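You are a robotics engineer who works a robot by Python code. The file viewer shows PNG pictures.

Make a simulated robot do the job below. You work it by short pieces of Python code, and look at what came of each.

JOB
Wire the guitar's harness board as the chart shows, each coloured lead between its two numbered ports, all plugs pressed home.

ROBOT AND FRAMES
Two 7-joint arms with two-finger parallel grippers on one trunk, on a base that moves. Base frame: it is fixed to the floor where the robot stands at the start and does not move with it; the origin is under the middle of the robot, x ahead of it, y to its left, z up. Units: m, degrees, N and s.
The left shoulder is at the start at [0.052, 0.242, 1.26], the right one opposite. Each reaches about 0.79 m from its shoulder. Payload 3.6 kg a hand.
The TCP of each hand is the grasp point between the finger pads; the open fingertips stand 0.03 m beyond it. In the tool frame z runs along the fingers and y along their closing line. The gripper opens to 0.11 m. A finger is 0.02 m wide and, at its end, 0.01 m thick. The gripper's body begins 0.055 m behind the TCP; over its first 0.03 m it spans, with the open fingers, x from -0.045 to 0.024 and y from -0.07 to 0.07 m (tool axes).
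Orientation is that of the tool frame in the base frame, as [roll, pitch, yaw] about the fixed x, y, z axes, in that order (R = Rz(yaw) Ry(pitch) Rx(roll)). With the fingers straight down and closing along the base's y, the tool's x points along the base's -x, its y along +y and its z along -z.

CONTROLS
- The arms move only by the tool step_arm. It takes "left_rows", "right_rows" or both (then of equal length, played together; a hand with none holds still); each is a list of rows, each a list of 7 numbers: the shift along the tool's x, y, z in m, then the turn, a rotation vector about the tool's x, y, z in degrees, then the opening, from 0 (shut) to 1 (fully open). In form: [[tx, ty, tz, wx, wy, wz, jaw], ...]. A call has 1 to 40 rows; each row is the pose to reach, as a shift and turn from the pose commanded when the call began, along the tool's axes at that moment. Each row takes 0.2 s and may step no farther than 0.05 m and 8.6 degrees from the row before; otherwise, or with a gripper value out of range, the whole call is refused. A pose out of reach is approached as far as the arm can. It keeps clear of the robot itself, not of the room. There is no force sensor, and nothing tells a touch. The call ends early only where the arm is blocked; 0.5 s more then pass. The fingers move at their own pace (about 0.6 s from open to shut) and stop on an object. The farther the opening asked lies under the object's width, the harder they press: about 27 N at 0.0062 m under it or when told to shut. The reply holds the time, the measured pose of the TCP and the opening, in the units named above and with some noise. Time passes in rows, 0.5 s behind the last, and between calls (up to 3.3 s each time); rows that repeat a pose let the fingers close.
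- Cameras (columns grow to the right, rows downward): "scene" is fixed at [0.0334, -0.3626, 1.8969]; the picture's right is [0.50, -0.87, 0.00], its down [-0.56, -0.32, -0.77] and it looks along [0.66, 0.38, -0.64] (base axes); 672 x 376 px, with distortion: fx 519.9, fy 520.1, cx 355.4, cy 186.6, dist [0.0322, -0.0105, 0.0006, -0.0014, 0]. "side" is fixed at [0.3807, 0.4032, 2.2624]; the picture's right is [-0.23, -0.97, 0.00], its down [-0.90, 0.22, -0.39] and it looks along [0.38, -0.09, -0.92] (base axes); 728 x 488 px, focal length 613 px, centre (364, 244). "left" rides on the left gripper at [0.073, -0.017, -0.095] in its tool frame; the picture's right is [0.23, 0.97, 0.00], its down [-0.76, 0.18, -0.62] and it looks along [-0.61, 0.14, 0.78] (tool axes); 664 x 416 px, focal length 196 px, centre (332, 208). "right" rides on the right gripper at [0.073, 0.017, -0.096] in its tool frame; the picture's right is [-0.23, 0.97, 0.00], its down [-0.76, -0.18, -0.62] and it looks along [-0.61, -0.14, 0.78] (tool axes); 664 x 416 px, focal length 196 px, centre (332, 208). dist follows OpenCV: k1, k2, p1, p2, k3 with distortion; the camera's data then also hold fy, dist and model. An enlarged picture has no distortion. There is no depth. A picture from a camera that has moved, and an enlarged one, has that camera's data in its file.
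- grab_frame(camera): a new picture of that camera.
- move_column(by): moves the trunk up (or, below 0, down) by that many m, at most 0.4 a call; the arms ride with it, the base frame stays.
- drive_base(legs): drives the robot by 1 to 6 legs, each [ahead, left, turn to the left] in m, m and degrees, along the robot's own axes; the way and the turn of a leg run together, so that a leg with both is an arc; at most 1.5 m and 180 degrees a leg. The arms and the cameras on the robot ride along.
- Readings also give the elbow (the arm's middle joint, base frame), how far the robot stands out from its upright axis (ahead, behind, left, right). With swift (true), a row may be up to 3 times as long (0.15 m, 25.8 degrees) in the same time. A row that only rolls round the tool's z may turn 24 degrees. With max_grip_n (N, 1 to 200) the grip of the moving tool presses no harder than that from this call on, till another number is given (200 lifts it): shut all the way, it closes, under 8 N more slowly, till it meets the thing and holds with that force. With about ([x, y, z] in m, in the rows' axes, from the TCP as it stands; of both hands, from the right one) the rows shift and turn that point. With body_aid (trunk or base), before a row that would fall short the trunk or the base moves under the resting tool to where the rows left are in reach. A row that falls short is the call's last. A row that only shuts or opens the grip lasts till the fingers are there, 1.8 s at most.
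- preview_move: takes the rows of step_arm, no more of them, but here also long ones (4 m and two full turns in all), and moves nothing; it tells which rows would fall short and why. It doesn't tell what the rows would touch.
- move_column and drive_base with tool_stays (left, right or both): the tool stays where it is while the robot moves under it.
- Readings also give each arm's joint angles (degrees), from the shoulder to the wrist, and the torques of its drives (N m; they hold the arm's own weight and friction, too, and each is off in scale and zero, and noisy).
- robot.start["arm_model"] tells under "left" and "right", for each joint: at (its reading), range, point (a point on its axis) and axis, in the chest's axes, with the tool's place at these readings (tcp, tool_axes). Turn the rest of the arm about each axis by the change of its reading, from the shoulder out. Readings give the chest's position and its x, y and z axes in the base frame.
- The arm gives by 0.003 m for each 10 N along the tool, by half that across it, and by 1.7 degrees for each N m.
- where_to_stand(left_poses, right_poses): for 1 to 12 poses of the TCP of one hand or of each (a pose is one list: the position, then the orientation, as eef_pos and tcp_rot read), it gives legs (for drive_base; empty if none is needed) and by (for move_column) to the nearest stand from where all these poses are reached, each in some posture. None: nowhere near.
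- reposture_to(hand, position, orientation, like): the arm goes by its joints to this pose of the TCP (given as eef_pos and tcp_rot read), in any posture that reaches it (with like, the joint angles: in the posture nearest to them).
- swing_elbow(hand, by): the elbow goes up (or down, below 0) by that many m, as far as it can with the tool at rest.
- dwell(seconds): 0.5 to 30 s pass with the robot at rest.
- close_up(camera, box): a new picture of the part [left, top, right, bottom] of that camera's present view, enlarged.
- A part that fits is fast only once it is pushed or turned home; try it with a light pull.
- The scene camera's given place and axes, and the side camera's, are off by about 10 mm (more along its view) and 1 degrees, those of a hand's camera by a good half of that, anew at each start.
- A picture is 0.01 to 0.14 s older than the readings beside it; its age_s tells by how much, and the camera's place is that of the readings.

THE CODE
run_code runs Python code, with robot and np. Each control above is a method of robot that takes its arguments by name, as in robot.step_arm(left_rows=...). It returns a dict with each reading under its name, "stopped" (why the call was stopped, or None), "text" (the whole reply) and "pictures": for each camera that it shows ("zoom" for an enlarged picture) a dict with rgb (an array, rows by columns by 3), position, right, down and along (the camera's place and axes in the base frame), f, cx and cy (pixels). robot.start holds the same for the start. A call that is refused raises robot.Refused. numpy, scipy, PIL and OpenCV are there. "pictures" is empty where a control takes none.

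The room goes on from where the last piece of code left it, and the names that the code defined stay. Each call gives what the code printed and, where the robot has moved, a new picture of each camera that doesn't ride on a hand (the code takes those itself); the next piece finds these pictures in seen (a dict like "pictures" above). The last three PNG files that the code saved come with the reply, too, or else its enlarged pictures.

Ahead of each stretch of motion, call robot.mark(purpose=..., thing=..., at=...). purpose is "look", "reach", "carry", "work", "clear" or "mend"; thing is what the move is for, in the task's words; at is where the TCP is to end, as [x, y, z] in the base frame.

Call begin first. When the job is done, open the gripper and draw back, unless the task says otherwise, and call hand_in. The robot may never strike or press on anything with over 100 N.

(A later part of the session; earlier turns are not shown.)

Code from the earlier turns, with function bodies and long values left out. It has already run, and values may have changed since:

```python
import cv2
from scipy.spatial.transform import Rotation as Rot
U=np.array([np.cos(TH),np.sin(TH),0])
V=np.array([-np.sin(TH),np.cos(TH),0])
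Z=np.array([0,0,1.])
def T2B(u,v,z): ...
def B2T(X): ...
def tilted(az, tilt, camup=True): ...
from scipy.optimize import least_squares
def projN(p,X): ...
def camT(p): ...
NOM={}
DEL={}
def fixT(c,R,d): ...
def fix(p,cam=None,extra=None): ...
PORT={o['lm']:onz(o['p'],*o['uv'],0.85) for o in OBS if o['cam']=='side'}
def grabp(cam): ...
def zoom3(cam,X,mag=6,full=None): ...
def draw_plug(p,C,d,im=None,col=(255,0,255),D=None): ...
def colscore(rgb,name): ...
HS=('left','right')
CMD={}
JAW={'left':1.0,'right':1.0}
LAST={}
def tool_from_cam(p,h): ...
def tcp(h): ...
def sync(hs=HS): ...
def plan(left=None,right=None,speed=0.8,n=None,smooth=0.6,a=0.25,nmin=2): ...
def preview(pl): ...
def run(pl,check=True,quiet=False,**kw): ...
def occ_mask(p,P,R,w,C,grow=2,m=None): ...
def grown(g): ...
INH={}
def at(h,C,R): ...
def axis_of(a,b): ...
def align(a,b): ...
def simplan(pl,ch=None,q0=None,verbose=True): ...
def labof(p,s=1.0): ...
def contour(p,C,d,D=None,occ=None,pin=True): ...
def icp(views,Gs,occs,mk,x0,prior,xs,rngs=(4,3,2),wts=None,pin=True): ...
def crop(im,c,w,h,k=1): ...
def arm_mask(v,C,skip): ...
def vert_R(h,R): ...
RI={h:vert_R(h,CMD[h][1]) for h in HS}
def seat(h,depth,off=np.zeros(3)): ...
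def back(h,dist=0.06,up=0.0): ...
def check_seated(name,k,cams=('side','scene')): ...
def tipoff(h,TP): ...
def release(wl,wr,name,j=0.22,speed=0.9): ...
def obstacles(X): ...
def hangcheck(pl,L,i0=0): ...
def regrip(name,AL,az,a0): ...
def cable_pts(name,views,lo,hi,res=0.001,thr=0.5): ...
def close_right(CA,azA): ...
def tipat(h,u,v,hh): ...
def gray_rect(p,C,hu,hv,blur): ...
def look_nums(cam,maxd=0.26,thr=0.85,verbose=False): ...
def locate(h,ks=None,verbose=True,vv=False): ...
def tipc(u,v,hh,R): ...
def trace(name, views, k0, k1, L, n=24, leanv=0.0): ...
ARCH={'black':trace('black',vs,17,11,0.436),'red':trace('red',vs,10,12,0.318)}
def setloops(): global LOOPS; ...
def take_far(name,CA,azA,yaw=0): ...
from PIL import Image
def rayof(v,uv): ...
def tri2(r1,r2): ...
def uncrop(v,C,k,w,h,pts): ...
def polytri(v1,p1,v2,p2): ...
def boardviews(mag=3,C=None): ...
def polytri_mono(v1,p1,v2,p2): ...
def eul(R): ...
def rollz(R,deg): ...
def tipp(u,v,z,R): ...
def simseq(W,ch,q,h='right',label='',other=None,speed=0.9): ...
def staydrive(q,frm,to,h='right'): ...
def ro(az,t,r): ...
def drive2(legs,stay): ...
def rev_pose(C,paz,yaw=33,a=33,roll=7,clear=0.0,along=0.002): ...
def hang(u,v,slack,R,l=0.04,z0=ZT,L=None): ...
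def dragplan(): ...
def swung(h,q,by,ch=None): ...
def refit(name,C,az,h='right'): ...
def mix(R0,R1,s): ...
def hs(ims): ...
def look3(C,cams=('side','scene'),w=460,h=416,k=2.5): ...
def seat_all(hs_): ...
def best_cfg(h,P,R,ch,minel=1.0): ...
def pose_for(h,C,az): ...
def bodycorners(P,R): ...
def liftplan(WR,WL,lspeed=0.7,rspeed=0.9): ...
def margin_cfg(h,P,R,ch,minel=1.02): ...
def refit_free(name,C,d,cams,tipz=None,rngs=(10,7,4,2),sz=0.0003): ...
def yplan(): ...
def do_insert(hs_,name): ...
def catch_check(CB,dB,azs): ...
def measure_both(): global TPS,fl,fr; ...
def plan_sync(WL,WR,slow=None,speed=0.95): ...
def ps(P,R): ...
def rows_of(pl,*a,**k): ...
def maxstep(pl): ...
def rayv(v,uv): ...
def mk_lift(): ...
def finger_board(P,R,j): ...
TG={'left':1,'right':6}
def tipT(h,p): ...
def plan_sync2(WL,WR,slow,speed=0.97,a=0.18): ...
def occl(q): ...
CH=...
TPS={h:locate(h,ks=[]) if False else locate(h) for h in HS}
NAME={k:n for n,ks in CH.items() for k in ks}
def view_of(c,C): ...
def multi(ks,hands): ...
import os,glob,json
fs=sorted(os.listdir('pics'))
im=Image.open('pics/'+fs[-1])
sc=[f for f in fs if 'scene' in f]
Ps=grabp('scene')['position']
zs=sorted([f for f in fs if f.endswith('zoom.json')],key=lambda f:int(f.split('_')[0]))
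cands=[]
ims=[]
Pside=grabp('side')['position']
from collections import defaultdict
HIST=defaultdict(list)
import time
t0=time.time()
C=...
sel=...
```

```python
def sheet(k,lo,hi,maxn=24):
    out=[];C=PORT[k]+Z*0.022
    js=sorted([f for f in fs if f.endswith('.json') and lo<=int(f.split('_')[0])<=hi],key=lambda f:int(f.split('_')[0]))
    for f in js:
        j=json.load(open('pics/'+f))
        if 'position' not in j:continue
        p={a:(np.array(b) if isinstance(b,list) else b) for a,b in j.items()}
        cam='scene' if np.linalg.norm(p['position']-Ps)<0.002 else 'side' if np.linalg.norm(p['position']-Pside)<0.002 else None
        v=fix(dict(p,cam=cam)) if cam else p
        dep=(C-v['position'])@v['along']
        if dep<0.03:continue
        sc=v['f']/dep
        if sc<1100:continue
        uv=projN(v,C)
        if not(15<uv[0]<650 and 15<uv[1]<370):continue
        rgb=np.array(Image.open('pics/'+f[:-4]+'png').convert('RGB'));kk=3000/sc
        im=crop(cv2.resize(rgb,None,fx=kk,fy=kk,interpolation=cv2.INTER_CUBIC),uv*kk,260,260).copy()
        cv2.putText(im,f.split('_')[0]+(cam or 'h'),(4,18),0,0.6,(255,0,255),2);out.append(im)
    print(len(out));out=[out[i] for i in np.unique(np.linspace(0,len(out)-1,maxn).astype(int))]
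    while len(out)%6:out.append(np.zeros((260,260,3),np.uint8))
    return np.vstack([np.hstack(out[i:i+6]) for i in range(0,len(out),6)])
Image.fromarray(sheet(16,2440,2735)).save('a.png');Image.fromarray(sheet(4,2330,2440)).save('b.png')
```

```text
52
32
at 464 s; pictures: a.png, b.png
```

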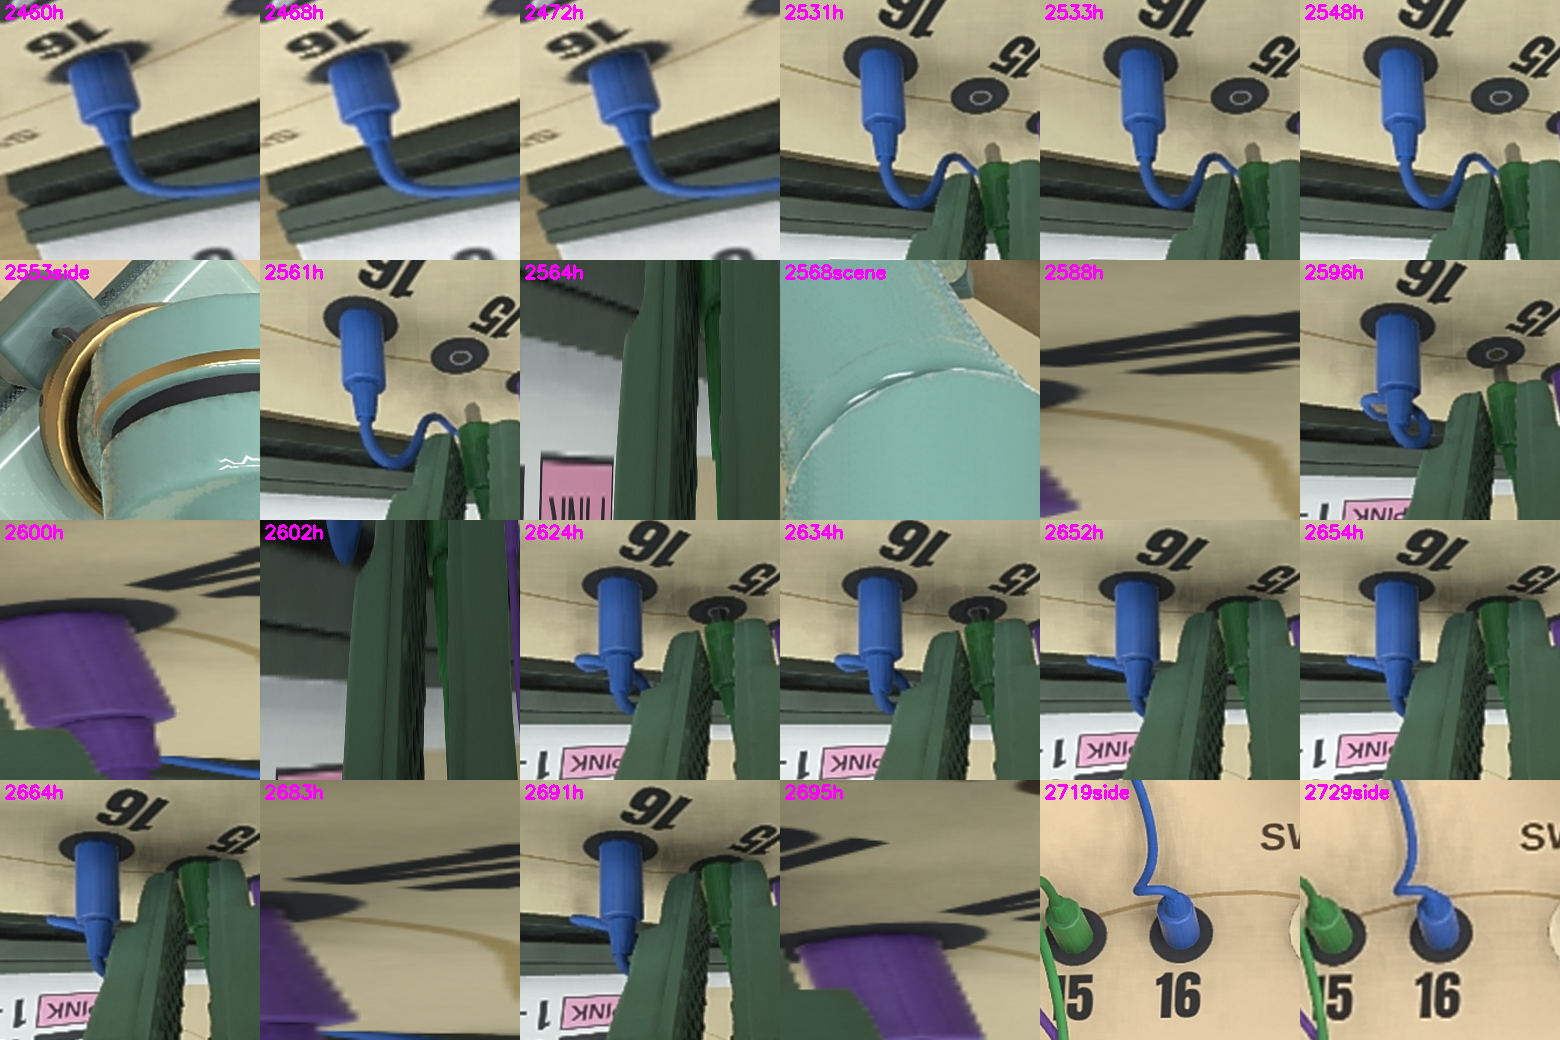

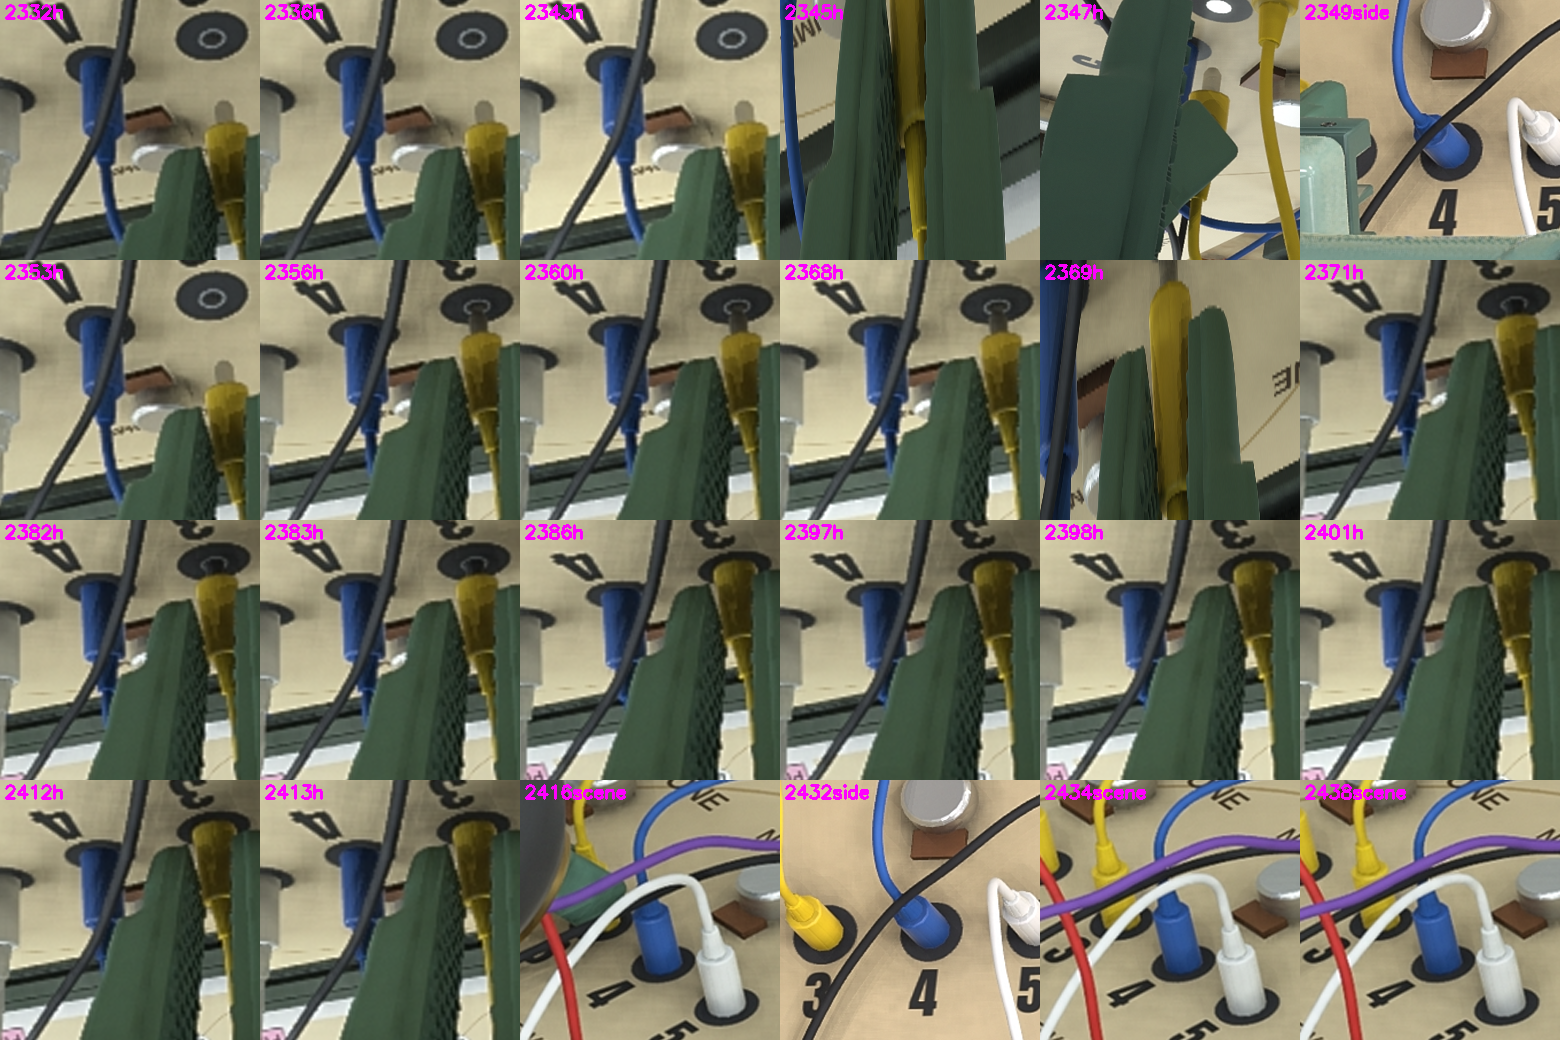

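```python
print(np.round(B2T(PORT[16]),4),np.round(B2T(PORT[15]),4),np.round(B2T(PORT[4]),4))
vsd,vsc=fix(zoom3('side',T2B(0.81,0.66,0.92))),fix(zoom3('scene',T2B(0.81,0.66,0.92)))
Image.fromarray(hs([vsd['rgb'],vsc['rgb']])).save('a.png')
BV=boardviews(3.2,T2B(0.72,0.78,0.96))
ARCH['pink']=np.array([[0.773,1.063,0.934],[0.79,1.065,1.0],[0.80,1.04,1.04],[0.75,1.04,1.03],[0.70,1.06,1.0],[0.655,1.068,0.96],[0.651,1.063,0.934]]).repeat(2,0);setloops()
sync()
C16=PORT[16]+Z*0.0115+U*0.0002-V*0.0005;d16=axis_of(np.radians(-1.2),np.radians(3.0))
CG=np.array([-0.0015,0,0.0290])
for az in(70,80,90,100):
    R=tilted(az,38,False);P=C16-R@CG
    pl=plan(right=[(T2B(0.70,0.66,1.14),tilted((40+az)/2+5,40,False),0.5),(P-R[:,2]*0.10,R,0.24),(P-R[:,2]*0.03,R,0.22),(P,R,0.22)],speed=0.8)
    print(az,preview(pl));simplan(pl)
```

```text
[0.8206 0.7036 0.902 ] [0.8207 0.7393 0.902 ] [0.7728 0.9435 0.902 ]
70 every row is in reach
rows 17 {'r-chart': (0.093, 'finger', 16), 'r-loops': (0.008, 'finger', 14)}
   right [ 88  49 -81  89 115 -64  -9] err 0.0002 margin (15, 4) elbow [0.56 0.38 1.09]
80 every row is in reach
rows 18 {'r-chart': (0.09, 'finger', 17), 'r-loops': (0.008, 'finger', 15)}
   right [ 87  46 -78  81 124 -71 -22] err 0.0001 margin (15, 4) elbow [0.57 0.39 1.09]
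90 every row is in reach
rows 18 {'r-chart': (0.088, 'finger', 17), 'r-loops': (0.008, 'finger', 15)}
   right [ 87  42 -75  73 132 -81 -33] err 0.0001 margin (15, 4) elbow [0.58 0.41 1.08]
100 every row is in reach
rows 18 {'r-chart': (0.082, 'body', 17), 'r-loops': (0.007, 'finger', 15)}
   right [ 87  38 -74  64 139 -92 -42] err 0.0001 margin (15, 4) elbow [0.59 0.43 1.08]
at 464 s; pictures: scene, side, a.png
```

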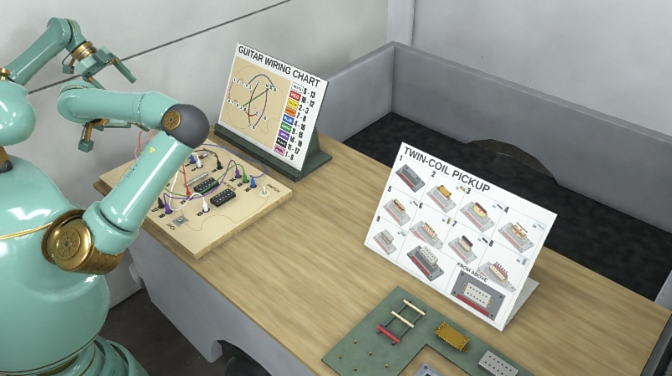

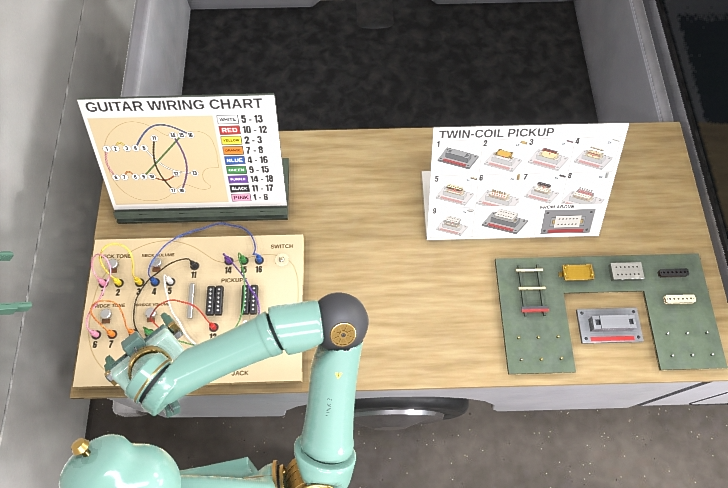

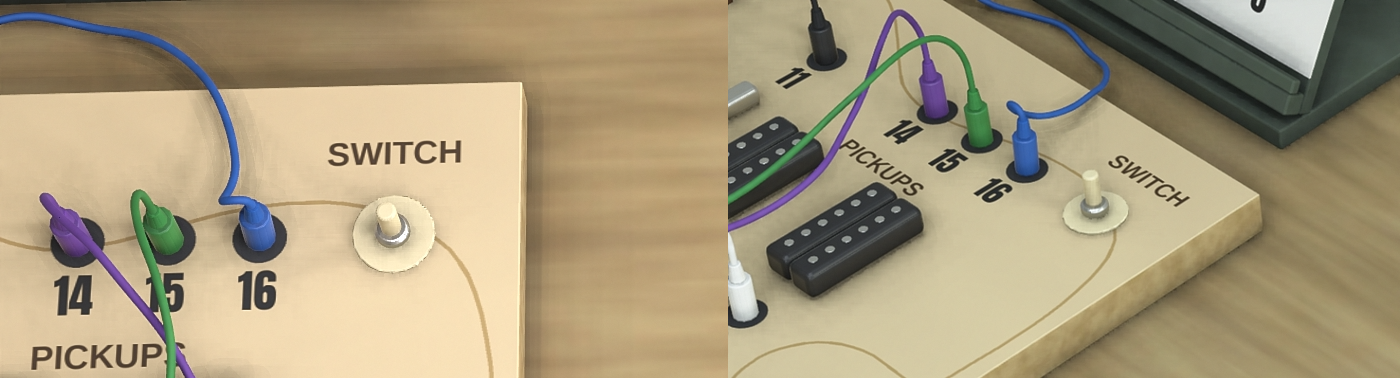

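```python
AZ=80;R16=tilted(AZ,38,False);P16=C16-R16@CG
pl=plan(right=[(T2B(0.70,0.68,1.14),tilted(64,40,False),0.5),(P16-R16[:,2]*0.10,R16,0.24),(P16-R16[:,2]*0.028,R16,0.22)],speed=0.8)
robot.mark(purpose='mend',thing='blue lead: plug 16 stands tilted after a finger nudged it; grip it to check and press it home',at=list(P16))
r=run(pl)
TPS['right']=locate('right')
def plug_in_view(h,k,TP,x0=None):
    C=PORT[k]+Z*0.011;vo=view_of(h,C);m=occ_mask(vo,*TP,LAST[h+'_width'],C,grow=3,m=np.zeros(vo['rgb'].shape[:2],bool))
    views=[vo];occs=[m]
    for c in('side','scene'):
        v=fix(zoom3(c,C));mm=arm_mask(v,C,None)
        for g in HS:mm=occ_mask(v,*TPS[g],LAST[g+'_width'],C,grow=3,m=mm)
        if len(contour(v,C,-Z,None,mm)[0])>=20:views.append(v);occs.append(mm)
    mk=lambda x:(C+Z*x[0]+U*x[3]+V*x[4],axis_of(x[1],x[2]),grown(0.00005))
    x,info=icp(views,[labof(v) for v in views],occs,mk,np.zeros(5) if x0 is None else x0,lambda x:[x[0]/0.005,x[1]/0.05,x[2]/0.05,x[3]/0.001,x[4]/0.001],[1e-3,.05,.05,1e-3,1e-3],rngs=(7,4,2),pin=False)
    print('plug',k,'proud',round(x[0]*1e3,2),'lean',np.round(np.degrees(x[1:3]),1),'centre off',np.round(x[3:]*1e3,2),[v['cam'] for v in views],info['n'],round(info['rms'],2))
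    return mk(x)[:2],x,draw_plug(vo,*mk(x)[:2])
(Cm,dm),x16,im=plug_in_view('right',16,TPS['right'])
Image.fromarray(np.hstack([im,grabp('right')['rgb']])).save('a.png')
```

```text
right [0.8159 0.6658 0.958 ] (np.float64(80.3), np.float64(37.9)) w 0.0245 dev [ 1.3 -1.6  0.5] mm 0.49 deg q [ 89  49 -76  82 127 -75 -21] el [0.56 0.38 1.1 ]
right marks p12 p13 p16 14 15 16 pickups | maxres 1.0 vs cmd [ 1.33 -1.35 -0.29]
plug 16 proud 0.99 lean [-1.3  2.8] centre off [ 0.24 -0.95] ['right', 'side'] [86, 53] 0.35
at 468 s; pictures: scene, side, a.png
```

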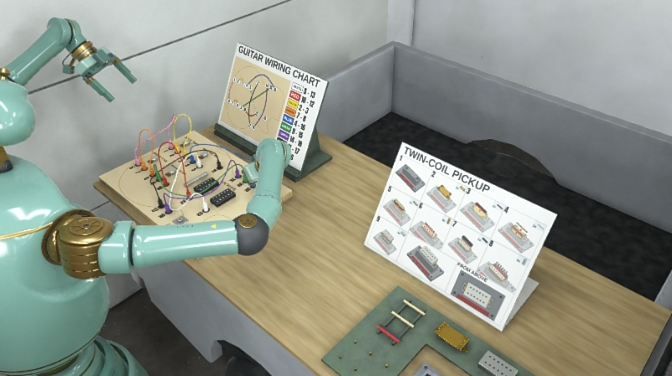

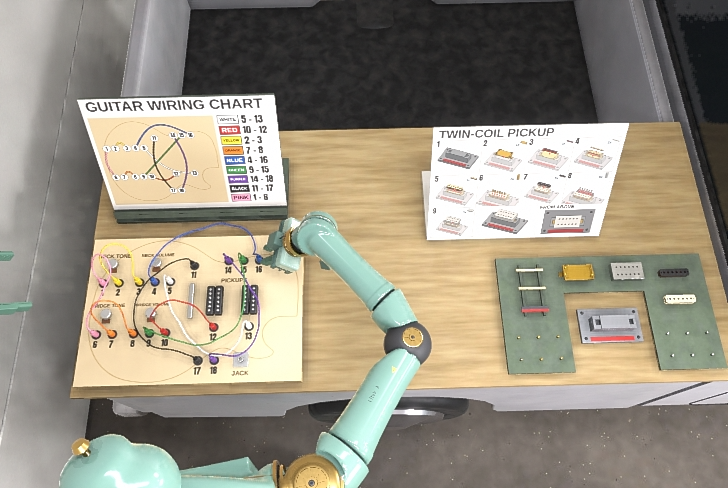

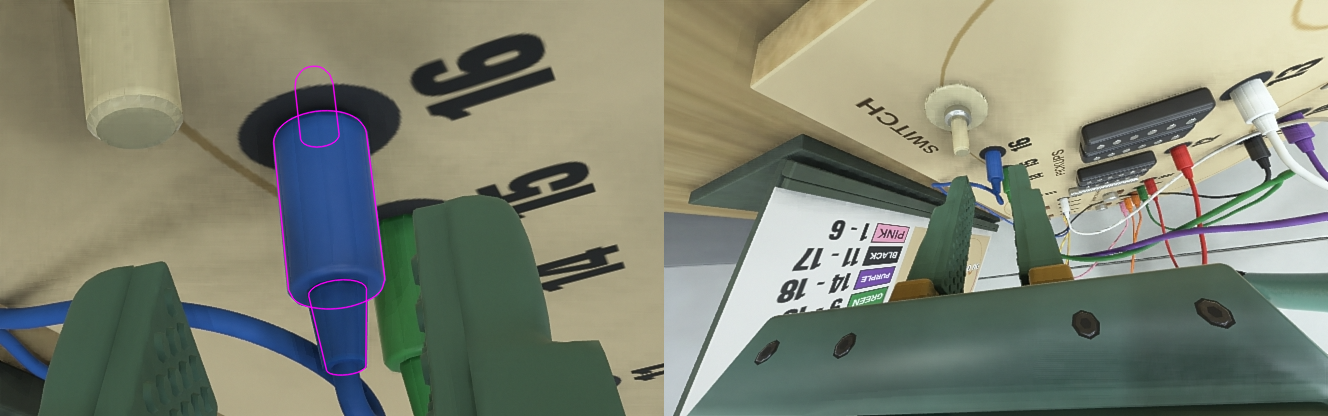

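```python
def locate_n(h,verbose=True):
    ob=look_nums(h);p=grabp(h);c0,R0=fixT(*camT(p),DEL[h])
    def res(x):
        c,R=fixT(c0,R0,x);o=[x/0.0012]
        for b in ob:X=R.T@(b['X']-c);o.append((X[:2]/X[2]-b['xy'])/b['sig'])
        return np.concatenate(o)
    s=least_squares(res,np.zeros(6),x_scale=1e-3,loss='soft_l1',f_scale=2.);c,R=fixT(c0,R0,s.x);cn,Rn=fixT(*NOM[h],DEL[h]);Rt=R@Rn.T;Pt=c-Rt@cn
    if verbose:print(h,'nums',[b['k'] for b in ob],'vs cmd',np.round(B2T(Pt-CMD[h][0])*1000,2),'raw',np.round(B2T(tool_from_cam(p,h)[0]-CMD[h][0])*1000,2))
    return Pt,Rt
TPS['right']=locate_n('right');(Cm,dm),x16,im=plug_in_view('right',16,TPS['right'],x16)
TG['right']=16
R16=align(-Z,dm)@tilted(AZ,36,False);P16=Cm-R16@CG
CMD['right']=TPS['right']
pl=plan(right=[(P16,R16,0.2)],n=4);pl['right']+=[(P16,R16,0.0)]
r=run(pl)
TPS['right']=locate_n('right');(C1,d1),x1,im1=plug_in_view('right',16,TPS['right'],x16)
INH['right']=(TPS['right'][1].T@(C1-TPS['right'][0]),TPS['right'][1].T@d1);print(np.round(INH['right'][0]*1000,2),np.round(INH['right'][1],3))
T1=TPS['right'];raw1=tcp('right')[0]
if 0.0095<LAST['right_width']<0.012:
    robot.mark(purpose='work',thing='blue lead: light pull on plug 16',at=list(P16+Z*0.0022))
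    r=run({'right':[(P16+Z*0.001,R16,0.),(P16+Z*0.0022,R16,0.)]},check=False)
    TPS['right']=locate_n('right');(C2,d2),x2,im2=plug_in_view('right',16,TPS['right'],x1)
    print('hand rose',np.round(B2T(TPS['right'][0]-T1[0])*1000,2),np.round(B2T(tcp('right')[0]-raw1)*1000,2))
    Image.fromarray(np.hstack([im1,im2])).save('a.png')
```

```text
right nums [14, 15, 16, 'pickups'] vs cmd [ 1.35 -1.55 -0.23] raw [ 1.33 -1.57  0.49]
plug 16 proud 0.97 lean [-1.5  2.6] centre off [ 0.3  -0.97] ['right', 'side'] [86, 52] 0.38
right [0.819  0.6841 0.9381] (np.float64(81.8), np.float64(38.4)) w 0.0104 dev [0.7 0.4 2.4] mm 0.43 deg q [ 87  46 -76  80 126 -73 -22] el [0.57 0.39 1.08]
right nums [15, 16] vs cmd [-1.23 -0.01  0.78] raw [0.66 0.38 2.37]
plug 16 proud 0.86 lean [-0.7  2.8] centre off [-0.17 -0.72] ['right', 'side'] [33, 21] 0.45
[-1.21 -0.53 29.93] [ 0.585 -0.006  0.811]
right [0.8186 0.6841 0.9379] (np.float64(82.3), np.float64(38.2)) w 0.0103 dev [ 0.2  0.4 -0. ] mm 0.12 deg q [ 87  46 -76  80 126 -74 -22] el [0.57 0.39 1.08]
right nums [14, 15, 16, 'pickups'] vs cmd [-0.81  0.05 -1.34] raw [ 0.23  0.44 -0.03]
plug 16 proud 0.89 lean [-0.9  3.1] centre off [-0.23 -0.67] ['right', 'side'] [47, 21] 0.3
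hand rose [0.43 0.07 0.08] [-0.43  0.06 -0.2 ]
at 470 s; pictures: scene, side, a.png
```

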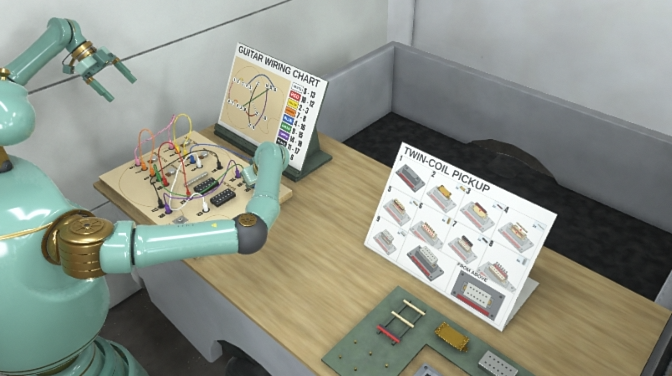

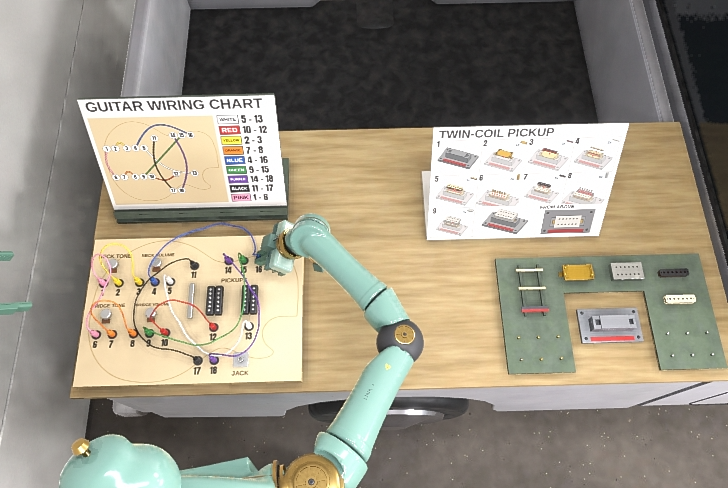

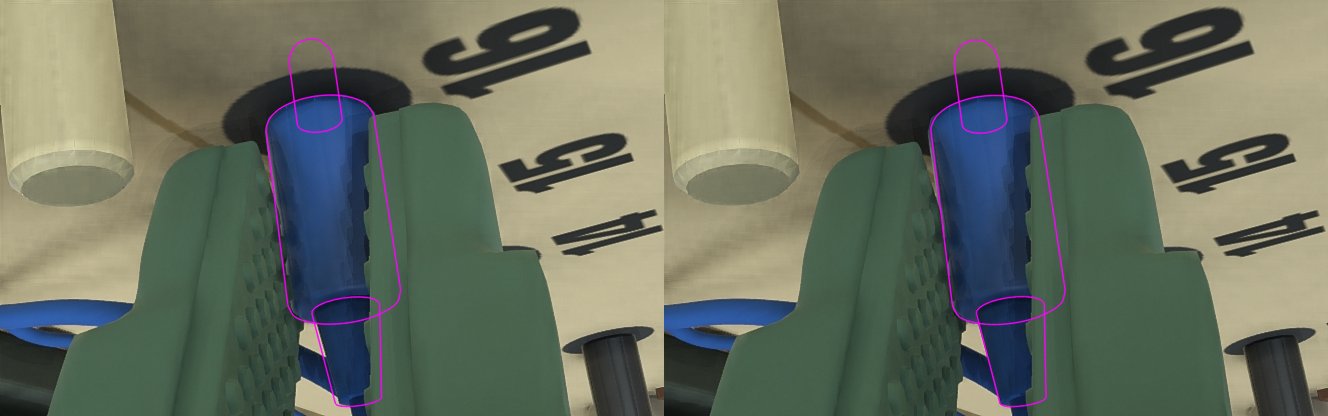

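```python
r=run({'right':[(P16+Z*0.0033,R16,0.)]},check=False)
TPS['right']=locate_n('right');(C3,d3),x3,im3=plug_in_view('right',16,TPS['right'],x2)
print('hand rose',np.round(B2T(TPS['right'][0]-T1[0])*1000,2),np.round(B2T(tcp('right')[0]-raw1)*1000,2))
Image.fromarray(np.hstack([im1,im3])).save('a.png')
```

```text
right [0.818  0.6834 0.9371] (np.float64(82.3), np.float64(38.2)) w 0.0103 dev [-0.4 -0.3 -2. ] mm 0.19 deg q [ 87  46 -76  80 126 -74 -22] el [0.57 0.39 1.08]
right nums [14, 15, 16, 'pickups'] vs cmd [-0.72 -0.01 -2.35] raw [-0.38 -0.3  -2.  ]
plug 16 proud 1.03 lean [-0.6  2.4] centre off [-0.24 -0.74] ['right', 'side'] [48, 20] 0.38
hand rose [0.52 0.   0.17] [-1.04 -0.68 -1.07]
at 471 s; pictures: scene, side, a.png
```

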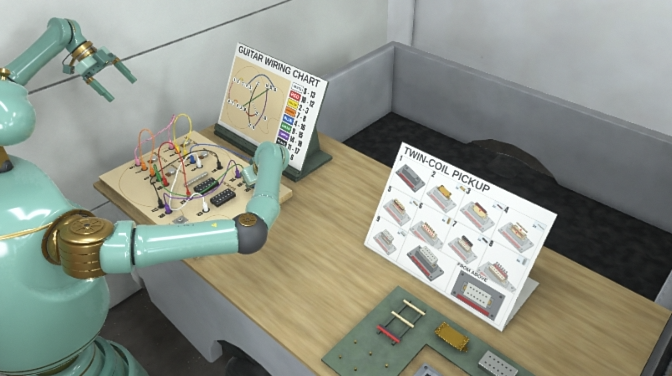

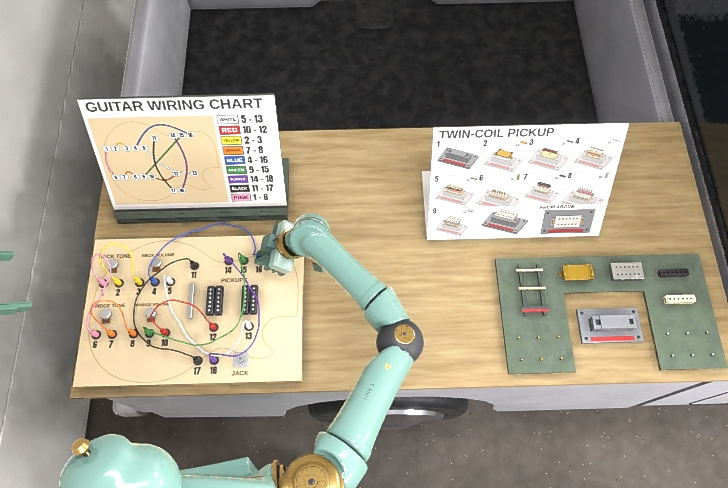

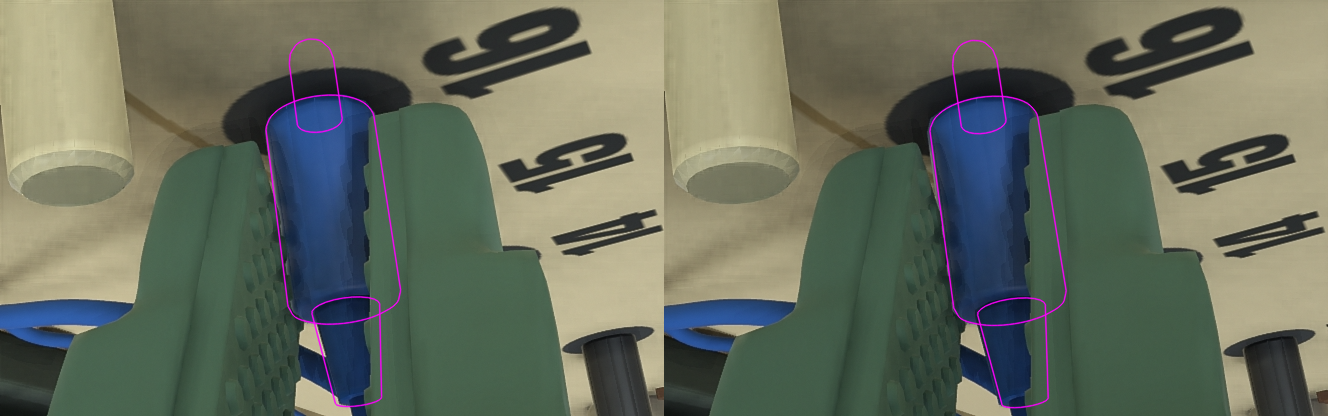

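```python
P,R=TPS['right'];c=R.T@(C3-P);d=R.T@d3;print(np.round(c*1000,2),np.round(d,3))
c=0.5*(c+INH['right'][0]);d=d+INH['right'][1];d[1]=0;d/=np.linalg.norm(d);c[1]*=0.5;INH['right']=(c,d)
# the aim stands 2.35 mm above the hand just now: keep that in the bookkeeping
CMD['right']=(np.r_[P[:2],CMD['right'][0][2]],R);RI['right']=vert_R('right',R)
print('tip now',np.round(tipoff('right',TPS['right']),2),'turn',np.degrees(Rot.from_matrix(R.T@RI['right']).magnitude()))
Rh=R@Rot.from_rotvec(0.5*Rot.from_matrix(R.T@RI['right']).as_rotvec()).as_matrix()
robot.mark(purpose='mend',thing='blue lead: press plug 16 upright and home',at=list(seat('right',0.010)[0]))
rows=[(*at('right',PORT[16]+Z*0.011-V*0.0003,Rh),0.)]+[(*seat('right',x),0.) for x in(0.012,0.015,0.018)]
r=run({'right':rows},check=False)
TPS['right']=locate_n('right');(C4,d4),x4,im4=plug_in_view('right',16,TPS['right'],np.zeros(5));print(np.round(tipoff('right',TPS['right']),2))
robot.mark(purpose='work',thing='blue lead: light pull on plug 16',at=list(seat('right',0.008)[0]))
r=run({'right':[(*seat('right',x),0.) for x in(0.012,0.0076)]},check=False)
TPS['right']=locate_n('right');(C5,d5),x5,im5=plug_in_view('right',16,TPS['right'],x4);print(np.round(tipoff('right',TPS['right']),2))
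Image.fromarray(np.hstack([im4,im5])).save('a.png')
```

```text
[-1.22 -0.11 29.86] [ 0.586 -0.014  0.81 ]
tip now [-0.68  0.21 -8.98] turn 2.911601991181501
right [0.8172 0.686  0.9362] (np.float64(79.8), np.float64(36.3)) w 0.0103 dev [-0.1  0.5  7.7] mm 0.55 deg q [ 87  45 -77  81 124 -74 -21] el [0.57 0.39 1.09]
right nums [12, 14, 15, 16, 'pickups'] vs cmd [-0.48 -0.79  8.19] raw [-0.1   0.51  7.71]
plug 16 proud 0.15 lean [0.5 0. ] centre off [-0.23 -0.31] ['right', 'side'] [46, 22] 0.5
[-0.35 -0.36 -9.62]
right [0.8178 0.6852 0.9379] (np.float64(80.5), np.float64(35.6)) w 0.0103 dev [ 0.5 -0.3 -1. ] mm 0.39 deg q [ 88  45 -78  81 124 -75 -20] el [0.57 0.39 1.09]
right nums [14, 15, 16, 'pickups'] vs cmd [-0.06 -0.22 -2.1 ] raw [ 0.52 -0.28 -0.99]
plug 16 proud 0.14 lean [ 0.4 -1.3] centre off [-0.32 -0.18] ['right', 'side'] [46, 20] 0.51
[-0.34 -0.38 -9.79]
at 472 s; pictures: scene, side, a.png
```

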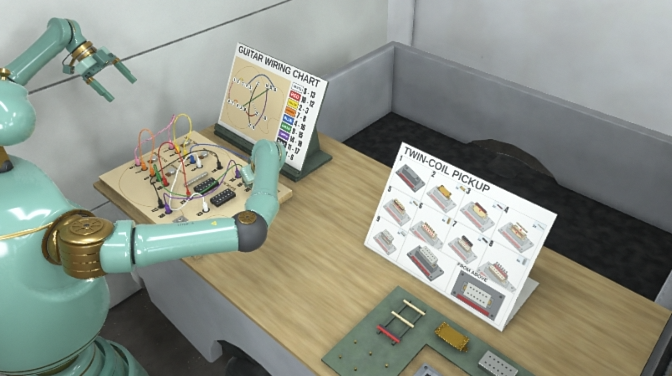

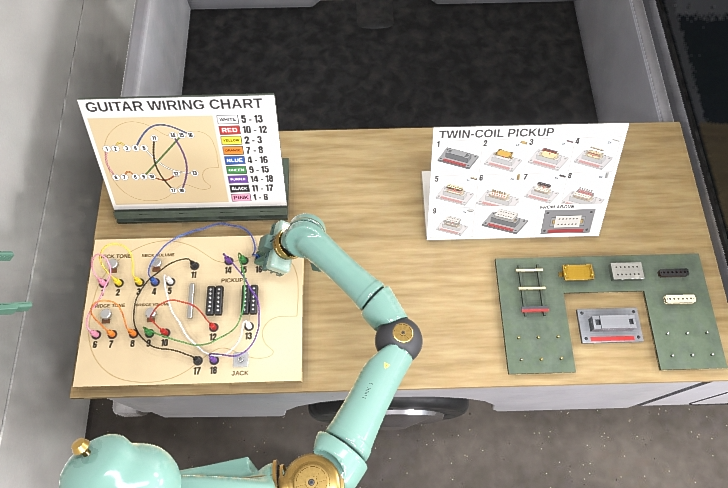

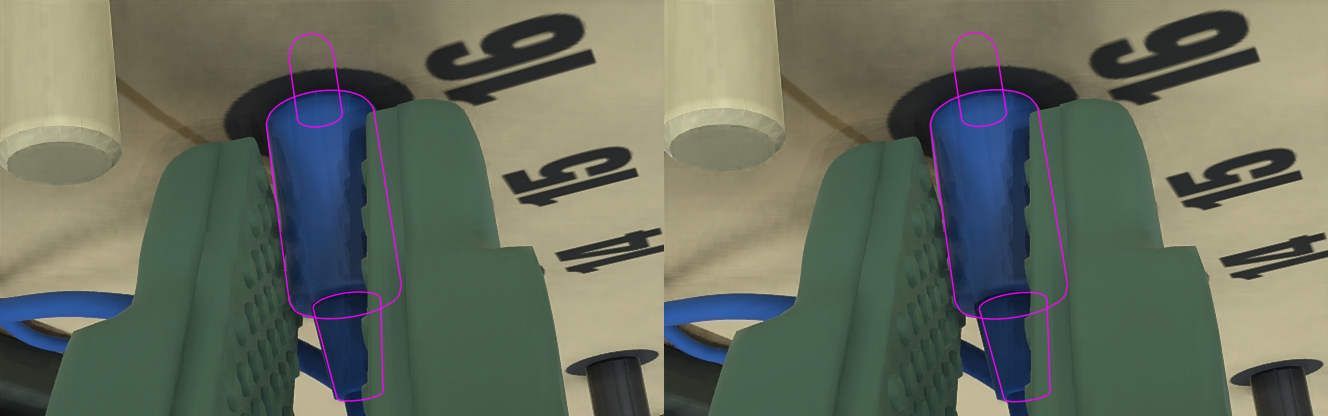

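```python
wr=[(*back('right',0.06),0.19),(T2B(0.80,0.60,1.04),tilted(76,38,False),0.4),(T2B(0.79,0.50,1.07),tilted(66,38,False),1.0)]
sj=JAW['right'];JAW['right']=0.19;pl=plan(right=wr,speed=0.75);JAW['right']=sj;simplan(pl)
r=release(None,wr,'blue',j=0.19,speed=0.75)
rows=[]
for nme,ks in CH.items():
    rows.append(np.hstack([im for k in ks for im in check_seated(nme,k)]))
rows.append(np.zeros_like(rows[0]))
Image.fromarray(np.vstack([np.hstack(rows[i:i+2]) for i in range(0,10,2)])).save('a.png')
BV=boardviews(2.8,T2B(0.71,0.86,0.94));Image.fromarray(np.vstack([cv2.resize(b['rgb'],None,fx=1300/b['rgb'].shape[1],fy=1300/b['rgb'].shape[1],interpolation=cv2.INTER_CUBIC) for b in BV])).save('b.png')
a0=robot.start['pictures'];Image.fromarray(np.vstack([hs([a0['side']['rgb'],a0['scene']['rgb']]),hs([grabp('side')['rgb'],grabp('scene')['rgb']])])).save('c.png')
```

```text
rows 9 {'r-chart': (0.095, 'finger', 0), 'r-loops': (0.007, 'finger', 0)}
   right [100  71 -73  89 139 -90 -12] err 0.0 margin (25, 5) elbow [0.48 0.29 1.14]
right [0.7918 0.5015 1.0704] (np.float64(65.7), np.float64(38.4)) w 0.1099 dev [1.8 1.5 0.4] mm 0.50 deg q [ 98  71 -72  88 139 -90 -13] el [0.48 0.29 1.14]
white 5 proud mm 0.27 lean [-0.5  0.1] [68, 75] 0.14
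white 13 proud mm 0.06 lean [-0.4  0.9] [80, 73] 0.19
red 10 proud mm 0.22 lean [ 0.5 -0.2] [70, 75] 0.25
red 12 proud mm -0.04 lean [ 0.3 -0. ] [74, 46] 0.17
yellow 2 proud mm 0.19 lean [-0.8 -0.7] [66, 72] 0.19
yellow 3 proud mm 0.12 lean [-1.4 -0.4] [66, 56] 0.21
orange 7 proud mm -0.23 lean [-0.1  2.7] [69, 76] 0.36
orange 8 proud mm -0.01 lean [-1.2  0.4] [69, 72] 0.18
blue 4 proud mm -0.22 lean [1.  0.8] [66, 73] 0.33
blue 16 proud mm -0.1 lean [ 0.2 -0.3] [69, 74] 0.22
green 9 proud mm -0.1 lean [-0.4  2.3] [60, 74] 0.32
green 15 proud mm 0.08 lean [-0.1 -0.8] [68, 74] 0.23
purple 14 proud mm 0.18 lean [ 0.3 -0.6] [63, 75] 0.3
purple 18 proud mm 0.14 lean [0.6 0. ] [80, 73] 0.16
black 11 proud mm 0.16 lean [-0.3 -0.8] [66, 75] 0.3
black 17 proud mm 0.14 lean [0.1 0.2] [79, 74] 0.39
pink 1 proud mm -0.08 lean [-0.5  2.2] [62, 67] 0.19
pink 6 proud mm 0.39 lean [-1.2 -0.3] [66, 77] 0.26
at 475 s; pictures: scene, side, a.png, b.png, c.png
```

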